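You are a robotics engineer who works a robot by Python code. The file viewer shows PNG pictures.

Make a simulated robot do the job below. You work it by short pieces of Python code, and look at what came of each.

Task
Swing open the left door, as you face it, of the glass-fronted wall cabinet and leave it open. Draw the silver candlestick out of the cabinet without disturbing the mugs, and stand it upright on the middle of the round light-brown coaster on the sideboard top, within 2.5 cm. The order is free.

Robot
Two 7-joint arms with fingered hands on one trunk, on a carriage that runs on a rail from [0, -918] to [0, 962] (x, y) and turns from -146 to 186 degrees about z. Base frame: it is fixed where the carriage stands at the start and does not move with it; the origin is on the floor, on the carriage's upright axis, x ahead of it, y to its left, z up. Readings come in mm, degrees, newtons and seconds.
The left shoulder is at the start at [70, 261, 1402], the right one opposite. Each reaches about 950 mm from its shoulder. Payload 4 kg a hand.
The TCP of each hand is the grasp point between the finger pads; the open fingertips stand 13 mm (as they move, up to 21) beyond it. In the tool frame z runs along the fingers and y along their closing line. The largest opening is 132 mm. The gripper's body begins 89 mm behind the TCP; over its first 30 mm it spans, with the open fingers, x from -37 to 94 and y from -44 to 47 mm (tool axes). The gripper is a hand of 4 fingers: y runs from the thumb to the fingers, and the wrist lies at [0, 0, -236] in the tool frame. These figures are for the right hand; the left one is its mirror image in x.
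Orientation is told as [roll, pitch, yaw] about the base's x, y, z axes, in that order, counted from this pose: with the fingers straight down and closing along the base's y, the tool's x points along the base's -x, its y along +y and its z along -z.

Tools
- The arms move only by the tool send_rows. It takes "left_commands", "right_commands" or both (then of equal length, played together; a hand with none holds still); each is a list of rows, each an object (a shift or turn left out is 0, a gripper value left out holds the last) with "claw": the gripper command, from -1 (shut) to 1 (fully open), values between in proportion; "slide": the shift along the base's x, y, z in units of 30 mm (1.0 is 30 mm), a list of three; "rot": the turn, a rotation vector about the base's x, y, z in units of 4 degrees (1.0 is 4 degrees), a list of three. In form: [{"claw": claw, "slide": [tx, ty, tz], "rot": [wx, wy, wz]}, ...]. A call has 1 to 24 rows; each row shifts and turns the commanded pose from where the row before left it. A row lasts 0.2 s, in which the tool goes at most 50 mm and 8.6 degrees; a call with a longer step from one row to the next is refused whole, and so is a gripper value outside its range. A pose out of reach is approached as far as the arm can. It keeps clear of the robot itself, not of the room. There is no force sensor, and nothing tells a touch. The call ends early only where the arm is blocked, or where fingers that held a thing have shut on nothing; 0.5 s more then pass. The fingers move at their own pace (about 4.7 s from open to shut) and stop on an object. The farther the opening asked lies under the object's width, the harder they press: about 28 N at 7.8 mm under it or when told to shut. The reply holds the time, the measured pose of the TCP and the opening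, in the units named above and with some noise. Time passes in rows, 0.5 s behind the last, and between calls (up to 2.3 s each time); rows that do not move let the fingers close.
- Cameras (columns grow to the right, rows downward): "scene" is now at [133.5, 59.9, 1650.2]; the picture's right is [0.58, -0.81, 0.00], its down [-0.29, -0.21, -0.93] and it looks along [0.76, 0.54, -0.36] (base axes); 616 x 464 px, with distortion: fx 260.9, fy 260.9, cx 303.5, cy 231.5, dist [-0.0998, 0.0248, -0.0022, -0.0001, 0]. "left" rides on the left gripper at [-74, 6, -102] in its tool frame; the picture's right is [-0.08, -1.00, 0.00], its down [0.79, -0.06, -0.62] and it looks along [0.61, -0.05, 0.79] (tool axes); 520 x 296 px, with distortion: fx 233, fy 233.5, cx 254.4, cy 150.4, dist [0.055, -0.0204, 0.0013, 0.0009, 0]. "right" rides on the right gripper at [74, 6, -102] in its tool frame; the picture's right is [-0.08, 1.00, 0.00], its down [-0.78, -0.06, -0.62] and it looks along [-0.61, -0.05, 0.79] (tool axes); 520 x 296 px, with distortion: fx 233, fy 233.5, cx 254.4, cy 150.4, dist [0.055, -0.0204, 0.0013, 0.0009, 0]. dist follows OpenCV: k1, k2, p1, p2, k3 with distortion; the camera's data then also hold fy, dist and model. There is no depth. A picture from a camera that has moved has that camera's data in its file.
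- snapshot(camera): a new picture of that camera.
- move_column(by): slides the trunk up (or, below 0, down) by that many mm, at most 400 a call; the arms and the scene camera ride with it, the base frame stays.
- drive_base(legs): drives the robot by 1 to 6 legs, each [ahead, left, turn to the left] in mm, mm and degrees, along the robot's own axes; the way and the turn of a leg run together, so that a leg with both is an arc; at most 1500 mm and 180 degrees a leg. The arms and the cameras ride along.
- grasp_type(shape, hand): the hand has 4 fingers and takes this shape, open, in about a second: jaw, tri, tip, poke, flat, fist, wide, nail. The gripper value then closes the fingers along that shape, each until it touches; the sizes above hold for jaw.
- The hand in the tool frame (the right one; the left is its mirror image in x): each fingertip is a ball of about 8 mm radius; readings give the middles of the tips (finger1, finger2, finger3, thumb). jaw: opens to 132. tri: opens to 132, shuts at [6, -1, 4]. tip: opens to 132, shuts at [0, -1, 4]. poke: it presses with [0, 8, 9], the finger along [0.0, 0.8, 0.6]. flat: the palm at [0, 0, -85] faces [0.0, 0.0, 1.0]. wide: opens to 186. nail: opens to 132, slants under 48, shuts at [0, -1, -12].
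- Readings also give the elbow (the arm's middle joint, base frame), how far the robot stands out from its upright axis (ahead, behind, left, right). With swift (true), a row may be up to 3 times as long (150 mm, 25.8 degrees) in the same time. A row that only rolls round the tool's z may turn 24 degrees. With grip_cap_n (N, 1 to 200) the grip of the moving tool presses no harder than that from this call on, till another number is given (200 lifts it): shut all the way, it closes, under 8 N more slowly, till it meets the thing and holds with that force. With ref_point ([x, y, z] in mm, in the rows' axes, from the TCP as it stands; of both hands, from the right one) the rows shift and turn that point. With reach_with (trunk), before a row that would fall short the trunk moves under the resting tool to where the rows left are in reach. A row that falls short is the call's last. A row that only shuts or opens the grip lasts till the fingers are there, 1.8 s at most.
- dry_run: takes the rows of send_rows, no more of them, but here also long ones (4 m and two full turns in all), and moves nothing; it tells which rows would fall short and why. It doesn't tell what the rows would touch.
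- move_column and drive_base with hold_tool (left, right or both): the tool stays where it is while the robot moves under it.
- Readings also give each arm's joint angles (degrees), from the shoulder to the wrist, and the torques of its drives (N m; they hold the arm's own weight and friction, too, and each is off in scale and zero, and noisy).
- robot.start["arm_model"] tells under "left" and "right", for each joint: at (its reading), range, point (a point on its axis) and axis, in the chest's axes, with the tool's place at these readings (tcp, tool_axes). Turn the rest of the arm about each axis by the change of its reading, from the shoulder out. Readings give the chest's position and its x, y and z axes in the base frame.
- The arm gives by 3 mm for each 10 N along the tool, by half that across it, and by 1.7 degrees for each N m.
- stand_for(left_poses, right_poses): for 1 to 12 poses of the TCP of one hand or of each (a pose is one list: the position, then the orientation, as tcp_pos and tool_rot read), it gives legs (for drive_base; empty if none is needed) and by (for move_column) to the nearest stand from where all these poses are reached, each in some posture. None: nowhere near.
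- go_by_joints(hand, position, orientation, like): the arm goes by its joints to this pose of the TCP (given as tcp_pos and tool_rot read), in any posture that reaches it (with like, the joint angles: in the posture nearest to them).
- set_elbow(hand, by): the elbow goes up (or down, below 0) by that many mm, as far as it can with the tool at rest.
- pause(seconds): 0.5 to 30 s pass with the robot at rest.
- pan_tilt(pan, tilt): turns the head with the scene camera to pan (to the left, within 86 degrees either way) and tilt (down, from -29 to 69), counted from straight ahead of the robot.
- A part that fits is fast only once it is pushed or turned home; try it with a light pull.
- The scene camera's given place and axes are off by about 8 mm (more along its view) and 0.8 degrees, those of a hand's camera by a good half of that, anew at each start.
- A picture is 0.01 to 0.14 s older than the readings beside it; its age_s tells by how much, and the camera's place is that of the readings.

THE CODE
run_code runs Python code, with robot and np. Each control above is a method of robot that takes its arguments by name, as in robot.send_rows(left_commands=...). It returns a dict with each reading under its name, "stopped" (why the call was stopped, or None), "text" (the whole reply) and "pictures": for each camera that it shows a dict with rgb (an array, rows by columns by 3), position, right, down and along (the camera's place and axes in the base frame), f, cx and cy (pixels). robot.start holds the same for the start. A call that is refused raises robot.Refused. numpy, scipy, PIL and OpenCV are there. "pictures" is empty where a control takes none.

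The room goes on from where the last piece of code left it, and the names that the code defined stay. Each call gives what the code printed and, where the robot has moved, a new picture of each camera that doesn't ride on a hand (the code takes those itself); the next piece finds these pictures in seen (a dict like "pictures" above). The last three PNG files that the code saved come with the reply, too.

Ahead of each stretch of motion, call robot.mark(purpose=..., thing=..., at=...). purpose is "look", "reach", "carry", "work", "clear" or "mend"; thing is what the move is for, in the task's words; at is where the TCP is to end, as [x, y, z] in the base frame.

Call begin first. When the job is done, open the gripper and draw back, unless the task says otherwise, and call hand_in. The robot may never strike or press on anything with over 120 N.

Request:
begin()

```text
The code runs in /workdir/runs/start0.
clock: 0.0
left_tcp_pos: [325.8, 359.1, 1572.0]
left_tool_rot: [0.0, 0.0, 0.0]
left_grip_width: 131.8
left_shape: jaw
left_fingertips: [[-22.7, 74.0, 4.8], [0.6, 74.0, 5.6], [23.5, 74.4, 5.1], [-0.4, -76.1, 4.1]]
left_joint angles: [6.4, 133.6, 26.5, 95.7, -39.4, 110.5, -66.2]
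left_joint torques: [4.99, 9.79, 5.15, -4.95, 0.7, -0.05, 0.1]
left_elbow: [67.2, 519.7, 1671.4]
right_tcp_pos: [532.0, -49.3, 1527.4]
right_tool_rot: [0.0, 0.1, 0.0]
right_grip_width: 131.9
right_shape: jaw
right_fingertips: [[23.0, 73.8, 4.6], [-0.5, 74.4, 4.5], [-22.9, 73.6, 5.6], [0.6, -74.6, 4.6]]
right_joint angles: [135.3, 12.3, -95.1, 77.1, 132.6, -104.0, -21.8]
right_joint torques: [25.37, 1.8, 5.86, -4.14, -0.8, 0.12, 0.19]
right_elbow: [334.7, -312.0, 1660.9]
trunk travel left (down, up): [-879.0, 61.0]
robot x, y, heading: [2.4, -2.1, -0.2]
stands out: [578.0, 219.0, 1172.0, 1128.0]
chest position: [1.1, -0.4, 1401.8]
chest axes: [[1.0, 0.0, 0.0], [0.0, 1.0, 0.0], [0.0, 0.0, 1.0]]
head pan, tilt: [35.6, 21.0]
at 0 s; pictures: scene
```

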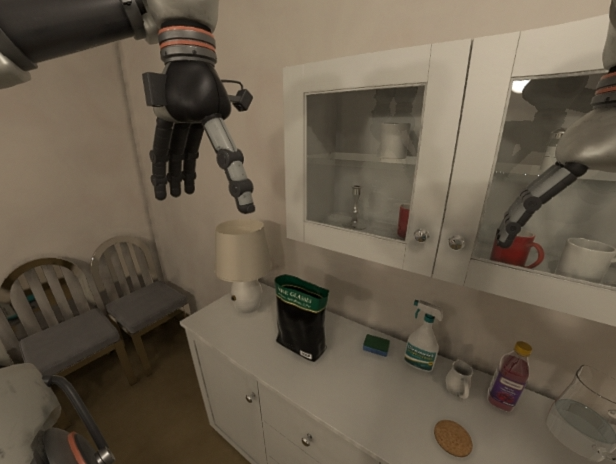

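```python
import numpy as np, cv2, json
from PIL import Image
s=robot.start
for k,v in s.items():
    if k not in('pictures','text'): print(k,v)
p=s['pictures']['scene']
print({k:v for k,v in p.items() if k!='rgb'})
def save(p,name,sc=2,crop=None):
    im=Image.fromarray(np.asarray(p['rgb']).astype(np.uint8))
    if crop: im=im.crop(crop)
    im=im.resize((int(im.width*sc),int(im.height*sc)),Image.LANCZOS); im.save(name)
save(p,'s0.png',2.5)
l=robot.snapshot(camera='left'); r=robot.snapshot(camera='right')
save(l['pictures']['left'],'l0.png');save(r['pictures']['right'],'r0.png')
print(l['text'])
print({k:v for k,v in l['pictures']['left'].items() if k!='rgb'})
```

```text
stopped None
clock 0.0
left_tcp_pos [325.8, 359.1, 1572.0]
left_tool_rot [0.0, 0.0, 0.0]
left_grip_width 131.8
left_shape jaw
left_fingertips [[-22.7, 74.0, 4.8], [0.6, 74.0, 5.6], [23.5, 74.4, 5.1], [-0.4, -76.1, 4.1]]
left_joint angles [6.4, 133.6, 26.5, 95.7, -39.4, 110.5, -66.2]
left_joint torques [4.99, 9.79, 5.15, -4.95, 0.7, -0.05, 0.1]
left_elbow [67.2, 519.7, 1671.4]
right_tcp_pos [532.0, -49.3, 1527.4]
right_tool_rot [0.0, 0.1, 0.0]
right_grip_width 131.9
right_shape jaw
right_fingertips [[23.0, 73.8, 4.6], [-0.5, 74.4, 4.5], [-22.9, 73.6, 5.6], [0.6, -74.6, 4.6]]
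right_joint angles [135.3, 12.3, -95.1, 77.1, 132.6, -104.0, -21.8]
right_joint torques [25.37, 1.8, 5.86, -4.14, -0.8, 0.12, 0.19]
right_elbow [334.7, -312.0, 1660.9]
trunk travel left (down, up) [-879.0, 61.0]
robot x, y, heading [2.4, -2.1, -0.2]
stands out [578.0, 219.0, 1172.0, 1128.0]
chest position [1.1, -0.4, 1401.8]
chest axes [[1.0, 0.0, 0.0], [0.0, 1.0, 0.0], [0.0, 0.0, 1.0]]
head pan, tilt [35.6, 21.0]
arm_model {'left': {'at': [6.37, 133.63, 26.51, 95.69, -39.38, 110.47, -66.15], 'range': [[-66.0, 170.0], [-23.0, 147.0], [-147.0, 147.0], [2.0, 144.0], [-164.0, 164.0], [-115.0, 115.0], [-172.0, 172.0]], 'point': [[70.0, 187.9, 0.0], [70.0, 261.0, 0.0], [61.5, 341.9, 76.7], [68.2, 521.0, 268.7], [159.1, 502.6, 328.4], [325.5, 358.4, 407.1], [325.5, 358.4, 352.1]], 'axis': [[0.0, -1.0, 0.0], [0.9938, 0.0, 0.1109], [0.0765, -0.7238, -0.6858], [0.5153, 0.6175, -0.5942], [-0.8569, 0.3782, -0.3502], [0.4038, 0.9149, 0.0], [-0.0004, 0.0001, 1.0]], 'slides': [False, False, False, False, False, False, False], 'tcp': [325.6, 358.4, 170.7], 'tool_axes': [[-1.0, -0.0006, -0.0004], [-0.0006, 1.0, -0.0001], [0.0004, -0.0001, -1.0]]}, 'right': {'at': [135.26, 12.34, -95.05, 77.13, 132.58, -103.96, -21.78], 'range': [[-66.0, 170.0], [-23.0, 147.0], [-147.0, 147.0], [2.0, 144.0], [-164.0, 164.0], [-115.0, 115.0], [-172.0, 172.0]], 'point': [[70.0, -188.0, 0.0], [70.0, -261.1, 0.0], [146.9, -285.0, 77.6], [332.8, -310.2, 261.3], [390.5, -228.3, 307.5], [531.5, -49.9, 361.7], [531.5, -49.9, 306.7]], 'axis': [[0.0, -1.0, 0.0], [0.7103, 0.0, -0.7039], [0.6876, -0.2138, 0.6939], [-0.6943, 0.086, 0.7145], [0.3603, 0.901, 0.2416], [0.9285, -0.3713, 0.0001], [0.0002, 0.0003, -1.0]], 'slides': [False, False, False, False, False, False, False], 'tcp': [531.6, -49.8, 125.4], 'tool_axes':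 [[-1.0, 0.0004, -0.0002], [0.0004, 1.0, 0.0003], [0.0002, 0.0003, -1.0]]}}
{'position': array([ 133.5,   59.9, 1650.2]), 'right': array([ 0.5828, -0.8126,  0.    ]), 'down': array([-0.2907, -0.2085, -0.9338]), 'along': array([ 0.7589,  0.5442, -0.3577]), 'f': 260.9, 'cx': 303.5, 'cy': 231.5, 'fy': 260.9, 'dist': array([-0.0998,  0.0248, -0.0022, -0.0001,  0.    ]), 'model': 'radial', 'age_s': 0.076}
taken
{'position': array([ 399.9,  364.7, 1673.2]), 'right': array([ 0.0775, -0.997 ,  0.0014]), 'down': array([-0.7849, -0.0602,  0.6166]), 'along': array([-0.6148, -0.049 , -0.7872]), 'f': 233.0, 'cx': 254.4, 'cy': 150.4, 'fy': 233.5, 'dist': array([ 0.055 , -0.0204,  0.0013,  0.0009,  0.    ]), 'model': 'radial', 'age_s': 0.088}
at 0 s; pictures: s0.png, l0.png, r0.png
```

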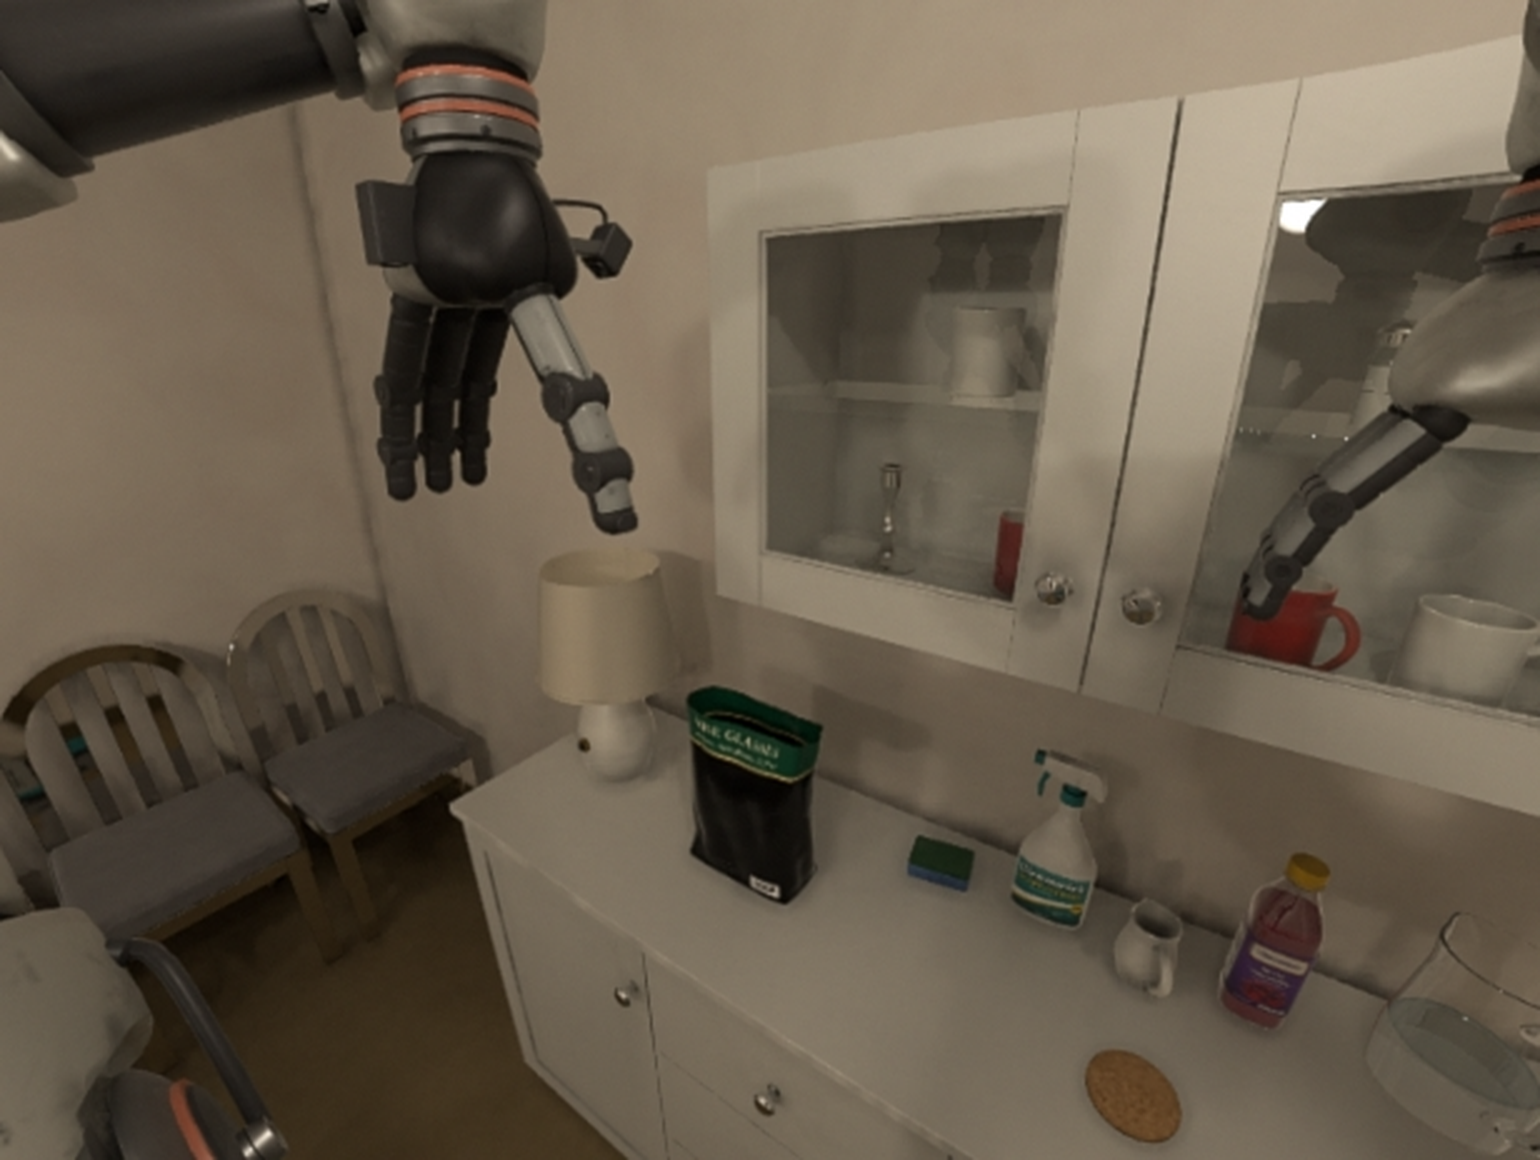

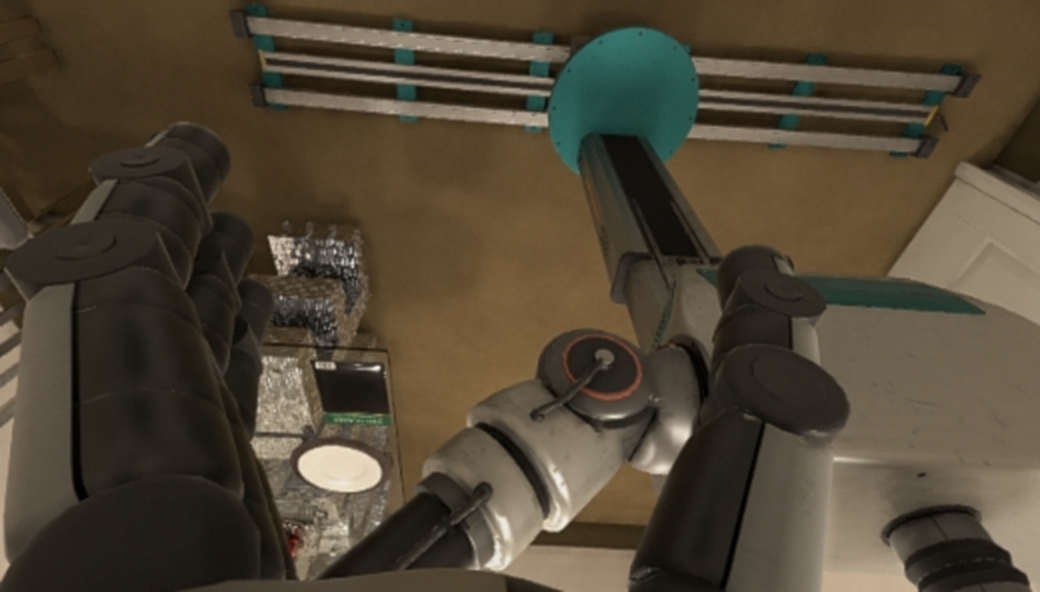

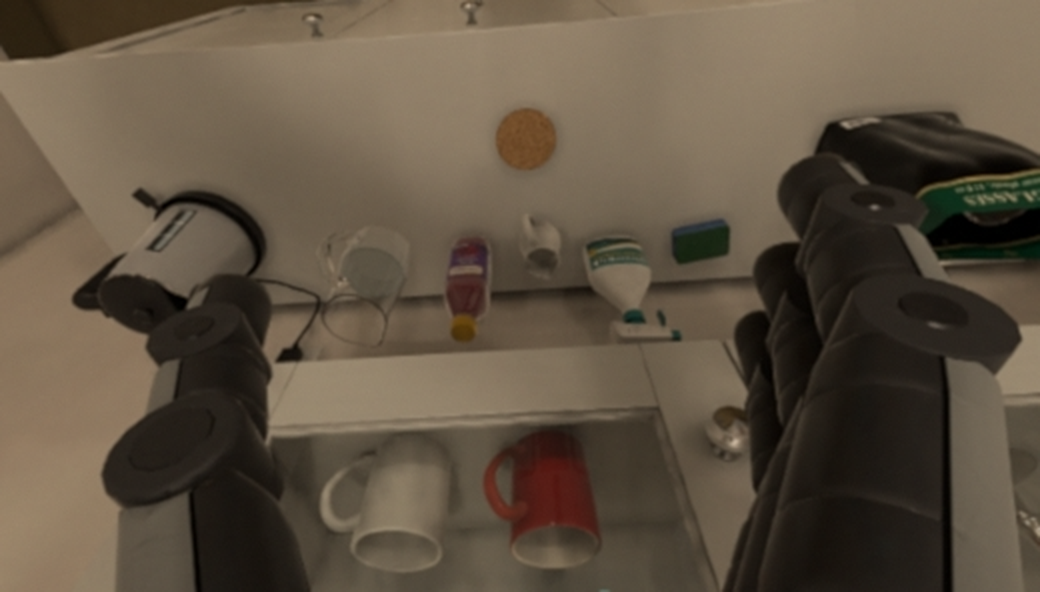

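```python
S0=s['pictures']['scene']; R0=r['pictures']['right']
def K(p): return np.array([[p['f'],0,p['cx']],[0,p.get('fy',p['f']),p['cy']],[0,0,1.]])
def ray(p,u,v):
    n=cv2.undistortPointsIter(np.array([[[u,v]]],float),K(p),np.array(p['dist'],float),None,None,(3,100,1e-9))[0,0]
    d=n[0]*np.array(p['right'])+n[1]*np.array(p['down'])+np.array(p['along'])
    return np.array(p['position'],float),d/np.linalg.norm(d)
def proj(p,X):
    X=np.atleast_2d(np.array(X,float))-np.array(p['position'])
    M=np.array([p['right'],p['down'],p['along']],float)
    c=X@M.T
    return cv2.projectPoints(c,np.zeros(3),np.zeros(3),K(p),np.array(p['dist'],float))[0][:,0]
def tri(*obs):
    A=np.zeros((3,3));b=np.zeros(3);rs=[ray(*o) for o in obs]
    for o,d in rs:
        M=np.eye(3)-np.outer(d,d);A+=M;b+=M@o
    X=np.linalg.solve(A,b)
    return X.round(1),[round(float(np.linalg.norm(np.cross(X-o,d))),1) for o,d in rs]
def onplane(p,u,v,ax,val):
    o,d=ray(p,u,v); return (o+d*(val-o[ax])/d[ax]).round(1)
def zoom(p,name,crop,sc=6,step=10,gain=1.0):
    a=np.asarray(p['rgb']).astype(float)*gain
    im=Image.fromarray(np.clip(a,0,255).astype(np.uint8)).crop(crop)
    im=np.array(im.resize((im.width*sc,im.height*sc),Image.BICUBIC))
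    for u in range((crop[0]//step+1)*step,crop[2],step):
        x=int((u-crop[0]+.5)*sc); cv2.line(im,(x,0),(x,8),(255,255,0),1); cv2.putText(im,str(u),(x-12,20),0,.35,(255,255,0),1)
        for v in range((crop[1]//step+1)*step,crop[3],step):
            y=int((v-crop[1]+.5)*sc); cv2.circle(im,(x,y),1,(0,255,255),-1)
    for v in range((crop[1]//step+1)*step,crop[3],step):
        y=int((v-crop[1]+.5)*sc); cv2.line(im,(0,y),(8,y),(255,255,0),1); cv2.putText(im,str(v),(10,y+4),0,.35,(255,255,0),1)
    Image.fromarray(im).save(name)
print({k:v for k,v in R0.items() if k!='rgb'})
print('coaster',tri((S0,453,437.6),(R0,262.5,69)))
print('knobR',tri((S0,456.3,242),(R0,364,217)))
print('door gap bottom',tri((S0,432,276.6),(R0,361.5,169.5)))
print('right glass lower left',tri((S0,471,258.4),(R0,329,203.5)))
print('cap',tri((S0,523,346),(R0,231,164)))
zoom(S0,'a.png',(270,130,480,290),6,10,1.4)
zoom(R0,'b.png',(300,140,520,296),5,10,1.4)
```

```text
{'position': array([ 457.9,  -44. , 1628.3]), 'right': array([ 7.650e-02,  9.971e-01, -6.000e-04]), 'down': array([ 0.7847, -0.0598,  0.617 ]), 'along': array([ 0.6152, -0.0477, -0.7869]), 'f': 233.0, 'cx': 254.4, 'cy': 150.4, 'fy': 233.5, 'dist': array([ 0.055 , -0.0204,  0.0013,  0.0009,  0.    ]), 'model': 'radial', 'age_s': 0.077}
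coaster (array([722.4, -38.5, 862.4]), [0.1, 0.1])
knobR (array([ 736.4,   83.2, 1432.1]), [0.3, 0.3])
door gap bottom (array([ 747.1,  118.3, 1329.2]), [0.0, 0.0])
right glass lower left (array([ 749.4,   47.2, 1397. ]), [0.2, 0.2])
cap (array([ 917.2, -147.1, 1101.5]), [3.2, 3.2])
at 0 s; pictures: a.png, b.png
```

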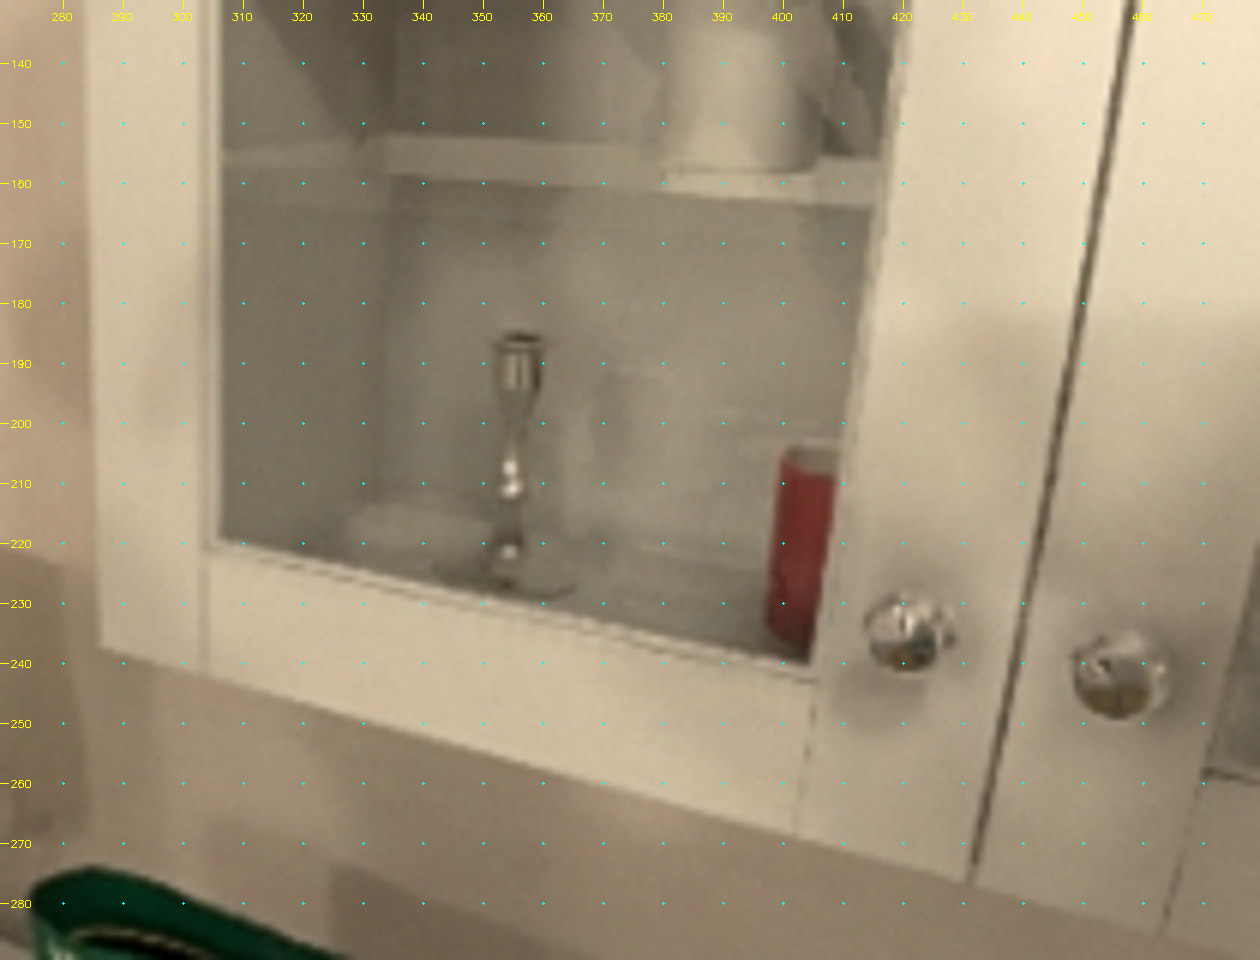

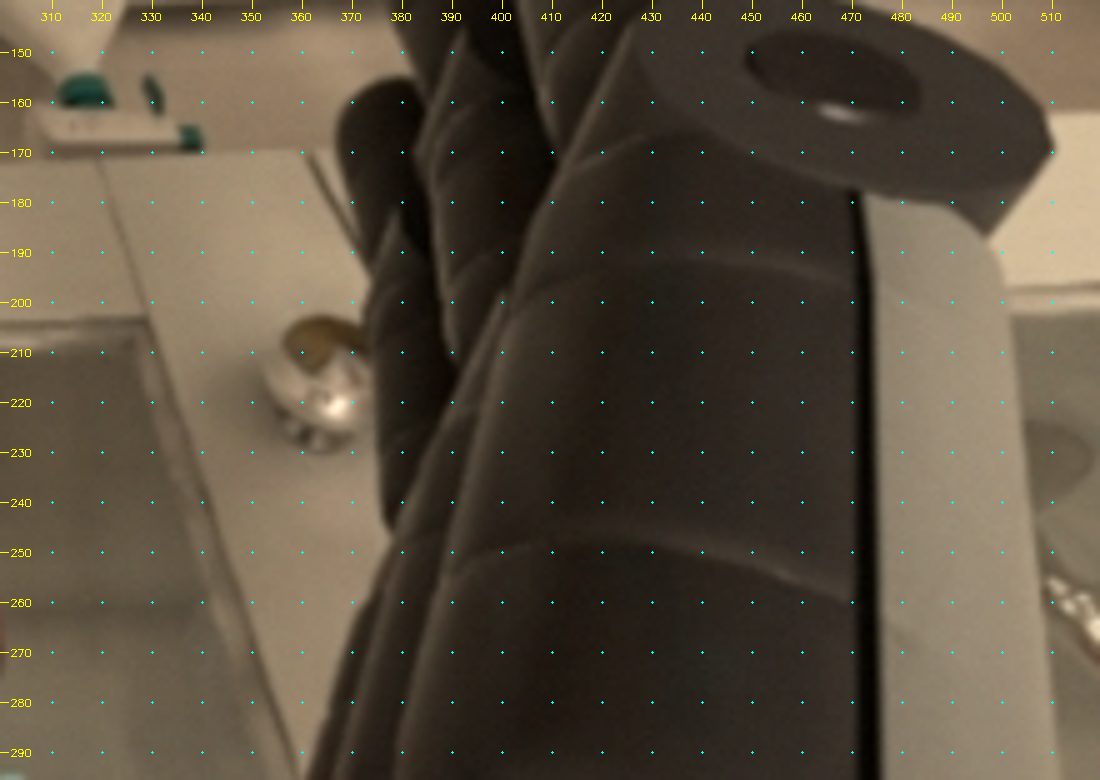

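```python
print('door BL by z',onplane(S0,286.3,237.2,2,1329.2))
for n,(u,v) in dict(BL=(286.3,237.2),TL=(283,67),TR=(472,39),BR=(431.7,276.6),glBL=(304,221.5),glBR=(405.5,243),glTL=(303.5,92),glTR=(427,82)).items():
    print(n,onplane(S0,u,v,0,749))
print('knobR',tri((S0,455.3,242.5),(R0,364,214)))
for x in (715,725,735): print('knobL',onplane(S0,420,235,0,x))
# right picture: lower edge of doors
for u,v in [(140,181),(250,175.5),(361.5,169.5),(515,162)]: print(onplane(R0,u,v,2,1329.2))
print('candle',tri((S0,354.7,211),(R0,517,265)))
for z in (1345,1355): print('cand base',onplane(S0,354,224.5,2,z), 'red mug',onplane(S0,404,235,2,z),'bowl',onplane(S0,339,220,2,z))
print('sideboard front',[onplane(S0,u,v,2,860) for u,v in [(180,322),(260,378),(380,455)]])
print('sideboard front R',[onplane(R0,u,v,2,860) for u,v in [(0,31),(200,18),(400,1)]])
print('wall',[onplane(R0,u,v,2,860) for u,v in [(150,152),(280,144),(360,140)]])
print('lamp',onplane(S0,247,305,2,860),'bag',onplane(S0,277,342,2,860),onplane(S0,314,361,2,860),onplane(S0,327,348,2,860))
zoom(S0,'a.png',(200,200,400,380),6,10,1.4)
zoom(S0,'b.png',(270,20,616,300),4,20,1.4)
```

```text
door BL by z [ 739.7  563.5 1329.2]
BL [ 749.   571.2 1324.3]
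TL [ 749.   569.7 1822.3]
TR [ 749.   122.1 1820.4]
BR [ 749.   119.1 1328. ]
glBL [ 749.   499.4 1393.3]
glBR [ 749.   193.5 1398.4]
glTL [ 749.   501.3 1753.4]
glTR [ 749.   193.2 1752.6]
knobR (array([ 733.2,   84. , 1430.7]), [1.5, 1.5])
knobL [ 715.   157.4 1438.8]
knobL [ 725.   159.1 1435.2]
knobL [ 735.   160.7 1431.5]
[ 745.4 -272.2 1329.2]
[ 747.6  -74.3 1329.2]
[ 747.1  118.3 1329.2]
[ 747.1  359.  1329.2]
candle (array([ 963.5,  431.2, 1389.8]), [2.6, 2.6])
cand base [ 940.9  419.5 1345. ] red mug [ 942.5  243.9 1345. ] bowl [ 954.3  486.7 1345. ]
cand base [ 914.4  407.7 1355. ] red mug [ 916.   237.9 1355. ] bowl [ 927.4  472.7 1355. ]
sideboard front [array([ 552.7, 1047.6,  860. ]), array([561.3, 552.9, 860. ]), array([567.3, 119. , 860. ])]
sideboard front R [array([ 559.8, -798. ,  860. ]), array([ 565.9, -209.6,  860. ]), array([571.4, 345.7, 860. ])]
wall [array([1033.5, -526. ,  860. ]), array([1033.3,   16.6,  860. ]), array([1037.7,  335. ,  860. ])]
lamp [826.4 898.5 860. ] bag [727.3 618.  860. ] [734.4 442.6 860. ] [817.9 436.4 860. ]
at 0 s; pictures: a.png, b.png
```

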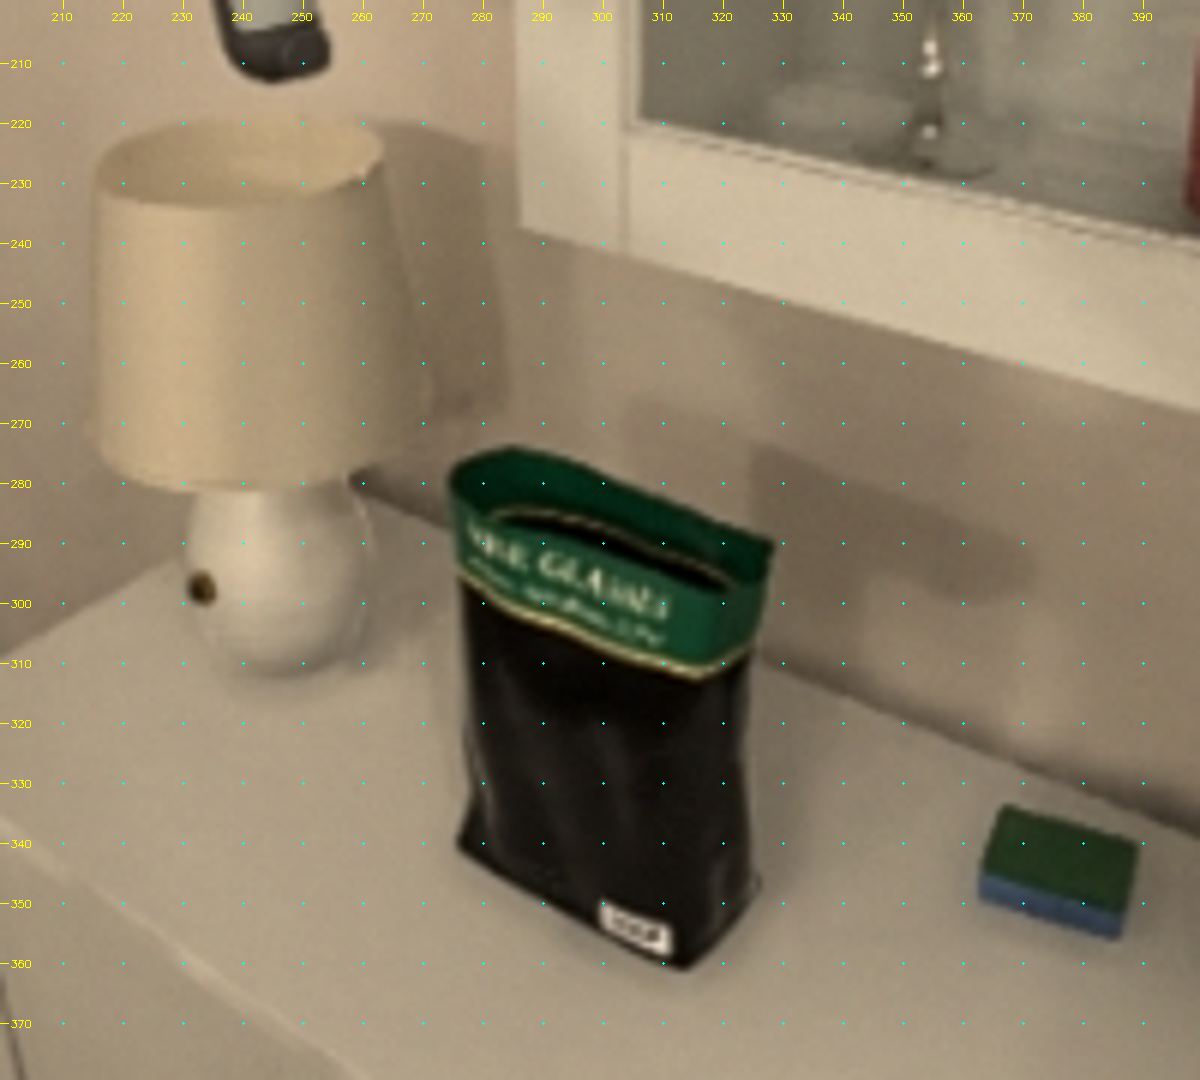

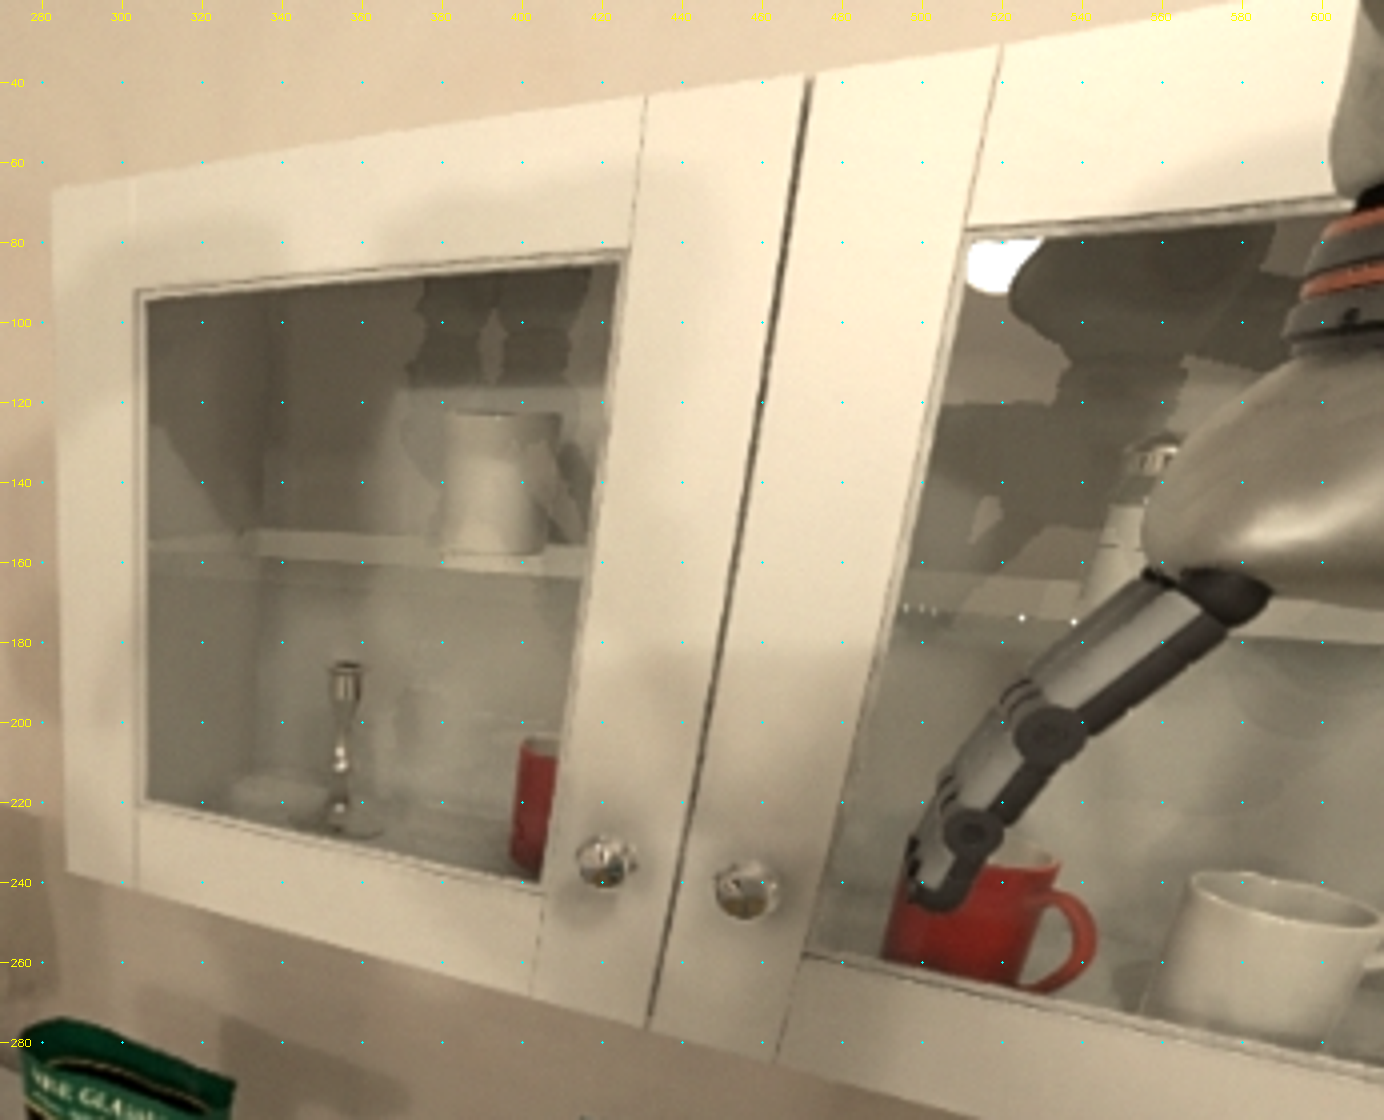

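```python
from scipy.spatial.transform import Rotation as Ro
from scipy.optimize import least_squares
AM=s['arm_model']
RZ=np.diag([-1.,1,-1])
def rpy2R(e): return Ro.from_euler('xyz',e,degrees=True).as_matrix()@RZ
def R2rpy(R): return Ro.from_matrix(R@RZ.T).as_euler('xyz',degrees=True)
def rod(a,t):
    Kx=np.array([[0,-a[2],a[1]],[a[2],0,-a[0]],[-a[1],a[0],0]]);return np.eye(3)+np.sin(t)*Kx+(1-np.cos(t))*Kx@Kx
def fk(h,q):
    m=AM[h];R=np.eye(3);t=np.zeros(3);pts=[]
    for i in range(7):
        a=np.array(m['axis'][i]);a=a/np.linalg.norm(a);p=np.array(m['point'][i])
        pts.append(R@p+t)
        Ri=rod(a,np.radians(q[i]-m['at'][i]))
        t=R@(p-Ri@p)+t;R=R@Ri
    return R@np.array(m['tcp'])+t,R@np.array(m['tool_axes']).T,np.array(pts)
def toolR(h,yaw,down=0,roll=0):
    # fingers horizontal at yaw, pitched down; roll 0 = camera up
    B=np.array([[0,0,1],[0,1,0],[-1,0,0.]]) if h=='left' else np.array([[0,0,1],[0,-1,0],[1,0,0.]])
    return Ro.from_euler('ZYX',[yaw,down,roll],degrees=True).as_matrix()@B
def ik(h,P,R,q0,chest=(0,0,1402),hd=0,w=0.02):
    C=Ro.from_euler('z',hd,degrees=True).as_matrix()
    Pc=C.T@(np.array(P)-np.array(chest));Rc=C.T@R
    lo,hi=np.array(AM[h]['range']).T;lo=lo+4;hi=hi-4
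    q0=np.clip(np.array(q0,float),lo+.1,hi-.1)
    def f(q):
        p,Rr,_=fk(h,q)
        return np.r_[p-Pc,Ro.from_matrix(Rr@Rc.T).as_rotvec()*300,w*(q-q0)]
    r=least_squares(f,q0,bounds=(lo,hi),max_nfev=80)
    pts=fk(h,r.x)[2]@C.T+np.array(chest)
    return r.x,np.linalg.norm(r.fun[:6]),pts
np.set_printoptions(suppress=True,precision=1,linewidth=160)
H=np.array([752,570.]);KN=np.array([727,158.,1434])
def knob(th):
    v=KN[:2]-H;c,s_=np.cos(np.radians(-th)),np.sin(np.radians(-th))
    return np.r_[H+np.array([[c,-s_],[s_,c]])@v,KN[2]]
for by,cz in [(0,1402),(250,1402),(380,1402),(380,1250)]:
  for roll in (0,90):
    q=[30,30,0,90,0,0,0];print('base',by,cz,'roll',roll)
    for th in (0,30,60,75,90):
        yaw=-15-th*0.55
        q,e,pts=ik('left',knob(th),toolR('left',yaw,0,roll),q,(0,by,cz))
        print(' ',th,yaw,q,round(e,1),'elbow',pts[3])
```

```text
base 0 1402 roll 0
  0 -15.0 [ 40.8 -19.   -3.5 116.   -0.4 -68.9  78.2] 0.0 elbow [ 323.6  138.  1156.3]
  30 -31.5 [  47.4  -18.7   24.6  140.    35.8 -111.    67.1] 65.3 elbow [ 352.1  153.7 1181.3]
  60 -48.0 [-58.4  55.1  90.3 140.  148.5 -42.1  49.3] 0.2 elbow [ -90.   584.3 1303.8]
  75 -56.25 [-52.   55.6  89.3 116.7 158.7 -70.9  39.5] 0.0 elbow [ -75.2  586.1 1287.9]
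  90 -64.5 [-40.6  65.7  82.5  86.9 160.  -97.1  36. ] 0.0 elbow [  -8.5  613.2 1304.2]
base 0 1402 roll 90
  0 -15.0 [ 41.5   4.9 -21.3 116.4   1.8 -64.4  16.7] 0.0 elbow [ 338.4  281.7 1142.5]
  30 -31.5 [  47.4  -18.7   24.6  140.    35.8 -111.   -22.9] 65.2 elbow [ 352.1  153.8 1181.3]
  60 -48.0 [-58.4  55.1  90.2 140.  148.4 -42.1 -40.6] 0.2 elbow [ -89.9  584.3 1303.6]
  75 -56.25 [-51.9  55.6  89.2 116.7 158.6 -70.9 -50.4] 0.0 elbow [ -75.1  586.1 1287.7]
  90 -64.5 [-40.6  65.7  82.5  86.9 160.  -97.1 -54. ] 0.0 elbow [  -8.5  613.3 1304.2]
base 250 1402 roll 0
  0 -15.0 [ 46.6 -19.  -38.7  90.9 -28.1 -58.9 123.2] 0.0 elbow [ 338.   371.3 1181.9]
  30 -31.5 [ 35.1  -6.  -47.  139.  -11.1 -82.7 113.1] 0.0 elbow [ 299.1  449.3 1113. ]
  60 -48.0 [  44.8   -0.7   23.9  140.    83.2 -111.    90.6] 158.2 elbow [ 352.9  519.2 1157.6]
  75 -56.25 [-62.   70.9  89.5 140.  160.  -39.1  41.2] 80.5 elbow [ -11.3  873.3 1358.4]
  90 -64.5 [-51.2  56.7  86.1 137.4 160.  -56.1  43.5] 0.0 elbow [ -67.8  839.5 1288.5]
base 250 1402 roll 90
  0 -15.0 [ 46.6 -19.  -38.7  90.9 -28.1 -58.9  33.2] 0.0 elbow [ 338.   371.3 1181.9]
  30 -31.5 [ 35.1  -6.  -47.  139.  -11.1 -82.7  23.1] 0.0 elbow [ 299.1  449.4 1113. ]
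  60 -48.0 [  44.8   -0.7   23.9  140.    83.2 -111.     0.6] 158.2 elbow [ 352.9  519.2 1157.6]
  75 -56.25 [-62.   70.9  89.5 140.  160.  -39.1 -48.8] 80.5 elbow [ -11.3  873.3 1358.4]
  90 -64.5 [-51.2  56.7  86.1 137.4 160.  -56.1 -46.5] 0.0 elbow [ -67.7  839.6 1288.5]
base 380 1402 roll 0
  0 -15.0 [ 65.8 -19.  -63.3  69.  -24.8 -62.7 156.4] 0.0 elbow [ 388.9  493.4 1274.3]
  30 -31.5 [ 55.4  -4.1 -69.5 121.6 -17.  -82.3 144.6] 0.0 elbow [ 380.5  585.2 1201.2]
  60 -48.0 [ 55.2  37.4 -77.8 140.  -25.4 -41.9 168. ] 114.7 elbow [ 332.   843.3 1228.2]
  75 -56.25 [ 35.5  76.1 -46.  140.   -6.4  11.4 168. ] 123.6 elbow [ 152.3  997.3 1324.1]
  90 -64.5 [-62.   74.6  52.1 140.   -3.3  34.1 168. ] 64.7 elbow [  12.6 1006.8 1349.7]
base 380 1402 roll 90
  0 -15.0 [ 65.8 -19.  -63.3  69.  -24.8 -62.7  66.4] 0.0 elbow [ 388.9  493.4 1274.3]
  30 -31.5 [ 55.4  -4.1 -69.5 121.6 -17.  -82.3  54.6] 0.0 elbow [ 380.4  585.2 1201.2]
  60 -48.0 [ 136.2   40.7 -143.   140.   -46.1  -42.2  153.6] 82.6 elbow [ 291.9  869.5 1597.8]
  75 -56.25 [ 27.2  65.5 -11.2 140.  -77.9  29.3 168. ] 67.8 elbow [ 170.4  977.5 1273.7]
  90 -64.5 [ 17.9  28.5  33.5 140.  -71.9  81.  168. ] 2.9 elbow [ 192.7  834.1 1106.3]
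base 380 1250 roll 0
  0 -15.0 [ 88.7 -19.  -64.8  64.8  -3.1 -67.9 155.7] 0.1 elbow [ 413.3  493.  1255.3]
  30 -31.5 [ 81.1  -6.  -61.1 118.    5.3 -91.6 149.5] 0.0 elbow [ 435.6  574.8 1207.8]
  60 -48.0 [  76.4   -9.8  -26.5  140.    34.8 -111.   129.2] 79.7 elbow [ 431.1  564.1 1191.2]
  75 -56.25 [  80.5    9.6    6.6  140.    87.  -111.   131.2] 99.5 elbow [ 436.8  706.8 1220. ]
  90 -64.5 [-62.   83.6 118.4 140.  153.  -37.4  77.3] 29.3 elbow [  50.8 1014.3 1256.6]
base 380 1250 roll 90
  0 -15.0 [ 88.6 -19.  -64.8  64.8  -3.1 -67.9  65.7] 0.0 elbow [ 413.3  493.  1255.3]
  30 -31.5 [ 81.   -6.  -61.1 118.    5.3 -91.6  59.5] 0.0 elbow [ 435.6  574.8 1207.8]
  60 -48.0 [  76.4   -9.8  -26.5  140.    34.8 -111.    39.2] 79.7 elbow [ 431.1  564.1 1191.2]
  75 -56.25 [  80.5    9.6    6.6  140.    87.  -111.    41.2] 99.5 elbow [ 436.8  706.8 1220. ]
  90 -64.5 [-62.   83.6 118.4 140.  153.  -37.4 -12.7] 29.2 elbow [  50.8 1014.3 1256.6]
at 0 s; pictures: none, as the robot has not moved
```

```python
ST=s
def cur(h,st=None):
    st=st or ST
    return np.array(st[h+'_tcp_pos'],float),rpy2R(st[h+'_tool_rot'])
def rows_from(P0,R0_,poses,claws=None):
    out=[]
    for i,(P,R) in enumerate(poses):
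        d={'slide':((np.array(P)-P0)/30).tolist(),'rot':(np.degrees(Ro.from_matrix(R@R0_.T).as_rotvec())/4).tolist()}
        if claws is not None and claws[i] is not None: d['claw']=float(claws[i])
        out.append(d);P0,R0_=np.array(P,float),R
    return out
import time
def doorposes(a0,a1,pitch,roll,thmax=88,n=18):
    ps=[]
    R=toolR('left',a0,pitch,roll)
    ps.append((knob(0)-R[:,2]*80,R))
    for th in np.linspace(0,thmax,n+1):
        ps.append((knob(th),toolR('left',-th+a0+(a1-a0)*th/thmax,pitch,roll)))
    return ps
for cfg in [(0,0,30,0),(0,30,30,0),(10,40,0,90),(10,40,0,-90)]:
    t=time.time()
    d=robot.dry_run(left_commands=rows_from(*cur('left'),doorposes(*cfg)))
    print(cfg,time.time()-t,d['text'],[k for k in d])
```

```text
(0, 0, 30, 0) 0.6650948524475098 left hand would fall short: row 20 (row 20: joint 1, 6, 7 at its end (1 is at the shoulder); short by 26.0 mm and 4.0 degrees; another posture of the arm reaches the last pose; with reach_with the robot looks for a place from which the rows are in reach)
left fingertips at the last pose, as now bent (base frame): [[414.0, 567.0, 1452.0], [413.0, 578.0, 1432.0], [413.0, 590.0, 1412.0], [263.0, 574.0, 1433.0]] ['stopped', 'text', 'left hand would fall short', 'left fingertips at the last pose, as now bent (base frame)', 'pictures']
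(0, 30, 30, 0) 0.1841440200805664 every row is in reach
left fingertips at the last pose, as now bent (base frame): [[410.0, 606.0, 1452.0], [404.0, 615.0, 1432.0], [398.0, 625.0, 1412.0], [276.0, 537.0, 1433.0]] ['stopped', 'text', 'every row is in reach', 'left fingertips at the last pose, as now bent (base frame)', 'pictures']
(10, 40, 0, 90) 0.4396681785583496 left hand would fall short: row 1, 2, 7, 8, 9, 10, 11, 12, 13, 14, 15, 16, 17, 18, 19, 20 (row 1: joint 1, 2 at its end (1 is at the shoulder); short by 70.0 mm and 19.0 degrees; another posture of the arm reaches the last pose; with reach_with the robot looks for a place from which the rows are in reach)
left fingertips at the last pose, as now bent (base frame): [[325.0, 561.0, 1509.0], [342.0, 576.0, 1509.0], [359.0, 592.0, 1509.0], [342.0, 577.0, 1359.0]] ['stopped', 'text', 'left hand would fall short', 'left fingertips at the last pose, as now bent (base frame)', 'pictures']
(10, 40, 0, -90) 0.43890905380249023 left hand would fall short: row 1, 2, 7, 8, 9, 10, 11, 12, 13, 14, 15, 16, 17, 18, 19, 20 (row 1: joint 1, 2 at its end (1 is at the shoulder); short by 11.0 mm and 3.0 degrees; another posture of the arm reaches the last pose; with reach_with the robot looks for a place from which the rows are in reach)
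left fingertips at the last pose, as now bent (base frame): [[359.0, 591.0, 1361.0], [342.0, 576.0, 1361.0], [325.0, 561.0, 1361.0], [342.0, 577.0, 1511.0]] ['stopped', 'text', 'left hand would fall short', 'left fingertips at the last pose, as now bent (base frame)', 'pictures']
at 0 s; pictures: scene
```

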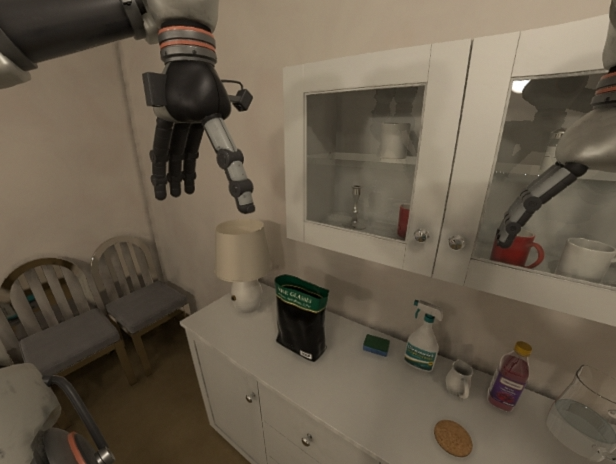

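```python
for pitch in (15,20,25,30,35):
  for a0,a1 in [(0,0),(5,5),(3,10),(8,8)]:
    ps=doorposes(a0,a1,pitch,0,90,18)
    P,R=ps[-1];ps.append((P-R[:,2]*45,R))
    d=robot.dry_run(left_commands=rows_from(*cur('left'),ps))
    print(pitch,a0,a1,d['text'].split('\n')[0][:170])
zoom(S0,'a.png',(405,220,475,260),16,5,1.3)
```

```text
15 0 0 left hand would fall short: row 20, 21 (row 20: joint 6, 7 at its end (1 is at the shoulder); short by 31.0 mm and 4.0 degrees; no clear posture reaches the last pose fro
15 5 5 left hand would fall short: row 20, 21 (row 20: joint 6, 7 at its end (1 is at the shoulder); short by 17.0 mm and 2.0 degrees; no clear posture reaches the last pose fro
15 3 10 left hand would fall short: row 21 (row 21: joint 6, 7 at its end (1 is at the shoulder); short by 46.0 mm and 0.0 degrees; no clear posture reaches the last pose from he
15 8 8 left hand would fall short: row 2, 20, 21 (row 2: joint 1, 2 at its end (1 is at the shoulder); short by 20.0 mm and 0.0 degrees; no clear posture reaches the last pose f
20 0 0 left hand would fall short: row 20, 21 (row 20: joint 6, 7 at its end (1 is at the shoulder); short by 34.0 mm and 5.0 degrees; no clear posture reaches the last pose fro
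20 5 5 left hand would fall short: row 20, 21 (row 20: joint 6, 7 at its end (1 is at the shoulder); short by 20.0 mm and 3.0 degrees; no clear posture reaches the last pose fro
20 3 10 left hand would fall short: row 20, 21 (row 20: joint 6, 7 at its end (1 is at the shoulder); short by 6.0 mm and 1.0 degrees; the last pose is in reach with the trunk mo
20 8 8 left hand would fall short: row 2, 20, 21 (row 2: joint 1, 2 at its end (1 is at the shoulder); short by 20.0 mm and 0.0 degrees; no clear posture reaches the last pose f
25 0 0 left hand would fall short: row 20, 21 (row 20: joint 1, 6, 7 at its end (1 is at the shoulder); short by 36.0 mm and 5.0 degrees; no clear posture reaches the last pose 
25 5 5 left hand would fall short: row 20, 21 (row 20: joint 6, 7 at its end (1 is at the shoulder); short by 22.0 mm and 3.0 degrees; no clear posture reaches the last pose fro
25 3 10 left hand would fall short: row 20, 21 (row 20: joint 1, 6, 7 at its end (1 is at the shoulder); short by 7.0 mm and 1.0 degrees; the last pose is in reach with the trunk
25 8 8 left hand would fall short: row 2, 20, 21 (row 2: joint 1, 2 at its end (1 is at the shoulder); short by 50.0 mm and 0.0 degrees; the last pose is in reach with the trunk
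30 0 0 left hand would fall short: row 19, 20, 21 (row 19: joint 6 at its end (1 is at the shoulder); short by 7.0 mm and 1.0 degrees; no clear posture reaches the last pose fro
30 5 5 left hand would fall short: row 2, 20, 21 (row 2: joint 1, 2 at its end (1 is at the shoulder); short by 10.0 mm and 0.0 degrees; the last pose is in reach with the trunk
30 3 10 left hand would fall short: row 20, 21 (row 20: joint 1, 6, 7 at its end (1 is at the shoulder); short by 13.0 mm and 2.0 degrees; another posture of the arm reaches the 
30 8 8 left hand would fall short: row 2, 20, 21 (row 2: joint 1, 2 at its end (1 is at the shoulder); short by 79.0 mm and 0.0 degrees; the last pose is in reach with the trunk
35 0 0 left hand would fall short: row 19, 20, 21 (row 19: joint 1, 6 at its end (1 is at the shoulder); short by 11.0 mm and 1.0 degrees; no clear posture reaches the last pose
35 5 5 left hand would fall short: row 2, 20, 21 (row 2: joint 1, 2 at its end (1 is at the shoulder); short by 40.0 mm and 0.0 degrees; the last pose is in reach with the trunk
35 3 10 left hand would fall short: row 2, 20, 21 (row 2: joint 1, 2 at its end (1 is at the shoulder); short by 10.0 mm and 0.0 degrees; another posture of the arm reaches the l
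35 8 8 left hand would fall short: row 1, 2, 20, 21 (row 1: joint 2 at its end (1 is at the shoulder); short by 16.0 mm and 2.0 degrees; another posture of the arm reaches the l
at 0 s; pictures: scene, a.png
```

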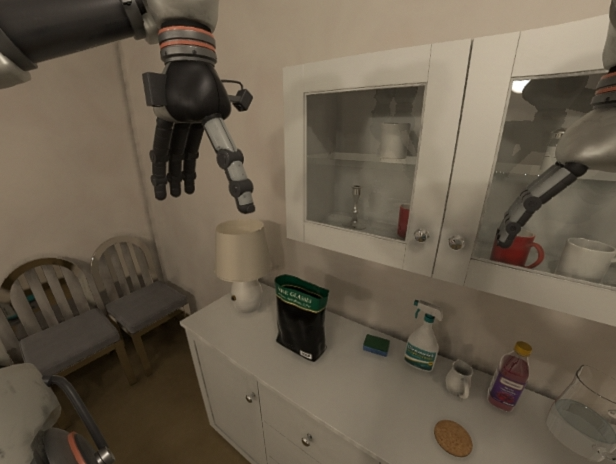

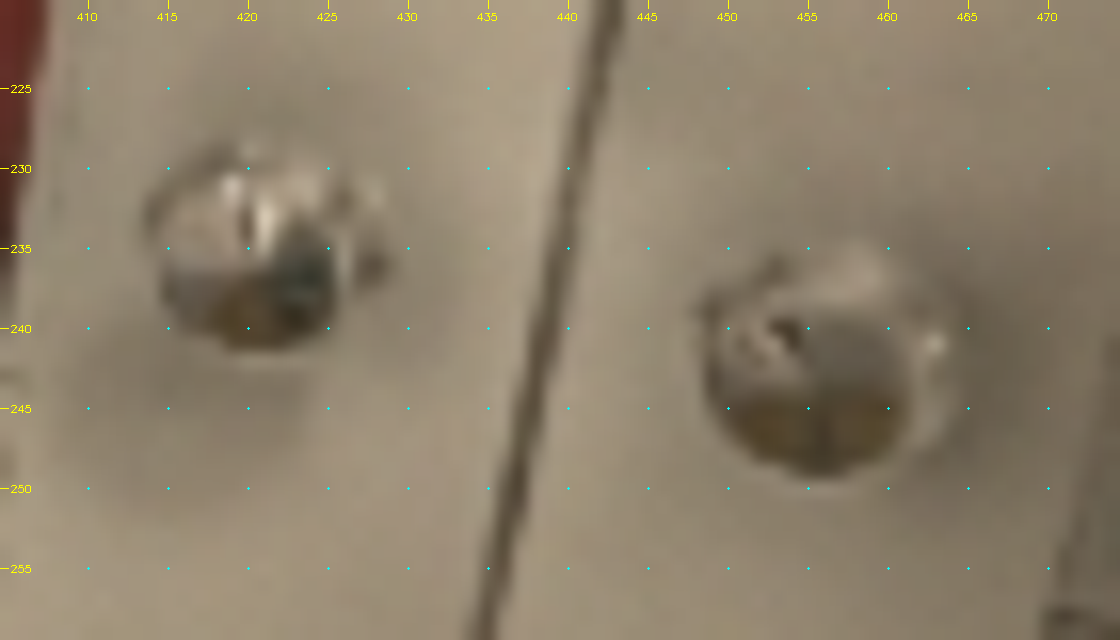

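```python
from scipy.spatial.transform import Slerp
CMD={'left':cur('left'),'right':cur('right')}
def ease(n,ramp=0.25):
    t=(np.arange(n)+.5)/n;v=np.minimum(1,np.minimum(t,1-t)/ramp+.15);return np.cumsum(v)/v.sum()
def line(h,P,R,n):
    P0,R0_=CMD[h];rv=Ro.from_matrix(R@R0_.T).as_rotvec()
    return [(P0+(np.array(P)-P0)*u,Ro.from_rotvec(rv*u).as_matrix()@R0_) for u in ease(n)]
def claw(w): return w/66-1
def show(d,h):
    print('stopped',d['stopped'],'t',d.get('clock'))
    for k in ('tcp_pos','tool_rot','grip_width','fingertips','joint angles','joint torques','elbow'): print(' ',k,d.get(h+'_'+k))
    print('  chest',d.get('chest position'),d.get('robot x, y, heading'))
def go(h,poses,cl=None,**kw):
    global ST
    cls=cl if isinstance(cl,list) else [cl]*len(poses)
    d=robot.send_rows(**{h+'_commands':rows_from(*CMD[h],poses,cls)},**kw)
    ST=d;CMD[h]=(np.array(poses[-1][0],float),poses[-1][1])
    show(d,h);P,R=cur(h)
    print('  off cmd',P-CMD[h][0],np.degrees(Ro.from_matrix(R@CMD[h][1].T).as_rotvec()))
    return d
def dry(h,poses): return robot.dry_run(**{h+'_commands':rows_from(*CMD[h],poses)})['text'].split('\n')[0]
for a1,thm in [(12,85),(15,86),(20,88)]:
    ps=doorposes(0,a1,20,0,thm,18);P,R=ps[-1];ps.append((P-R[:,2]*45,toolR('left',-thm+a1+10,20)))
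    print(a1,thm,dry('left',ps))
Rk=toolR('left',0,20);Ppre=KN-Rk[:,2]*85
ps=line('left',Ppre,Rk,13);t=dry('left',ps);print(t)
if t.startswith('every'):
    robot.mark(purpose='reach',thing='knob of the left door',at=KN.tolist())
    d=go('left',ps,claw(62));print(d['text'])
    L1=robot.snapshot(camera='left')['pictures']['left'];save(L1,'l1.png',2.5)
```

```text
12 85 every row is in reach
15 86 every row is in reach
20 88 every row is in reach
every row is in reach
stopped None t 3.1
  tcp_pos [647.3, 157.2, 1464.2]
  tool_rot [0.1, -69.7, 0.0]
  grip_width 61.8
  fingertips [[-23.1, 39.1, 4.9], [-0.3, 39.0, 4.7], [22.6, 39.0, 4.5], [-0.7, -40.2, 3.2]]
  joint angles [-40.1, 146.0, 63.2, 112.8, -123.0, 64.0, 0.6]
  joint torques [14.47, 1.93, 7.05, -4.06, -0.73, -0.07, 0.15]
  elbow [289.4, 447.0, 1639.1]
  chest [0.9, -0.4, 1402.1] [2.4, -2.1, -0.2]
  off cmd [ 0.2 -0.8  1.1] [0.  0.3 0.1]
clock: 3.1
left_tcp_pos: [647.3, 157.2, 1464.2]
left_tool_rot: [0.1, -69.7, 0.0]
left_grip_width: 61.8
left_shape: jaw
left_fingertips: [[-23.1, 39.1, 4.9], [-0.3, 39.0, 4.7], [22.6, 39.0, 4.5], [-0.7, -40.2, 3.2]]
left_joint angles: [-40.1, 146.0, 63.2, 112.8, -123.0, 64.0, 0.6]
left_joint torques: [14.47, 1.93, 7.05, -4.06, -0.73, -0.07, 0.15]
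left_elbow: [289.4, 447.0, 1639.1]
right_tcp_pos: [531.8, -49.2, 1527.5]
right_tool_rot: [0.0, 0.1, 0.0]
right_grip_width: 131.9
right_shape: jaw
right_fingertips: [[23.0, 73.8, 4.6], [-0.5, 74.4, 4.5], [-22.9, 73.6, 5.6], [0.6, -74.6, 4.6]]
right_joint angles: [135.3, 12.4, -95.1, 77.2, 132.6, -103.9, -21.8]
right_joint torques: [25.06, 2.01, 5.87, -4.33, -0.79, 0.14, 0.24]
right_elbow: [331.6, -311.6, 1665.6]
left joints allow a turn about the tool's z of: [170.0, -180.0]
trunk travel left (down, up): [-879.0, 61.0]
robot x, y, heading: [2.4, -2.1, -0.2]
stands out: [673.0, 219.0, 1172.0, 1128.0]
chest position: [0.9, -0.4, 1402.1]
chest axes: [[1.0, 0.0, 0.0001], [0.0, 1.0, 0.0], [-0.0001, 0.0, 1.0]]
head pan, tilt: [35.6, 21.0]
at 3 s; pictures: scene, l1.png
```

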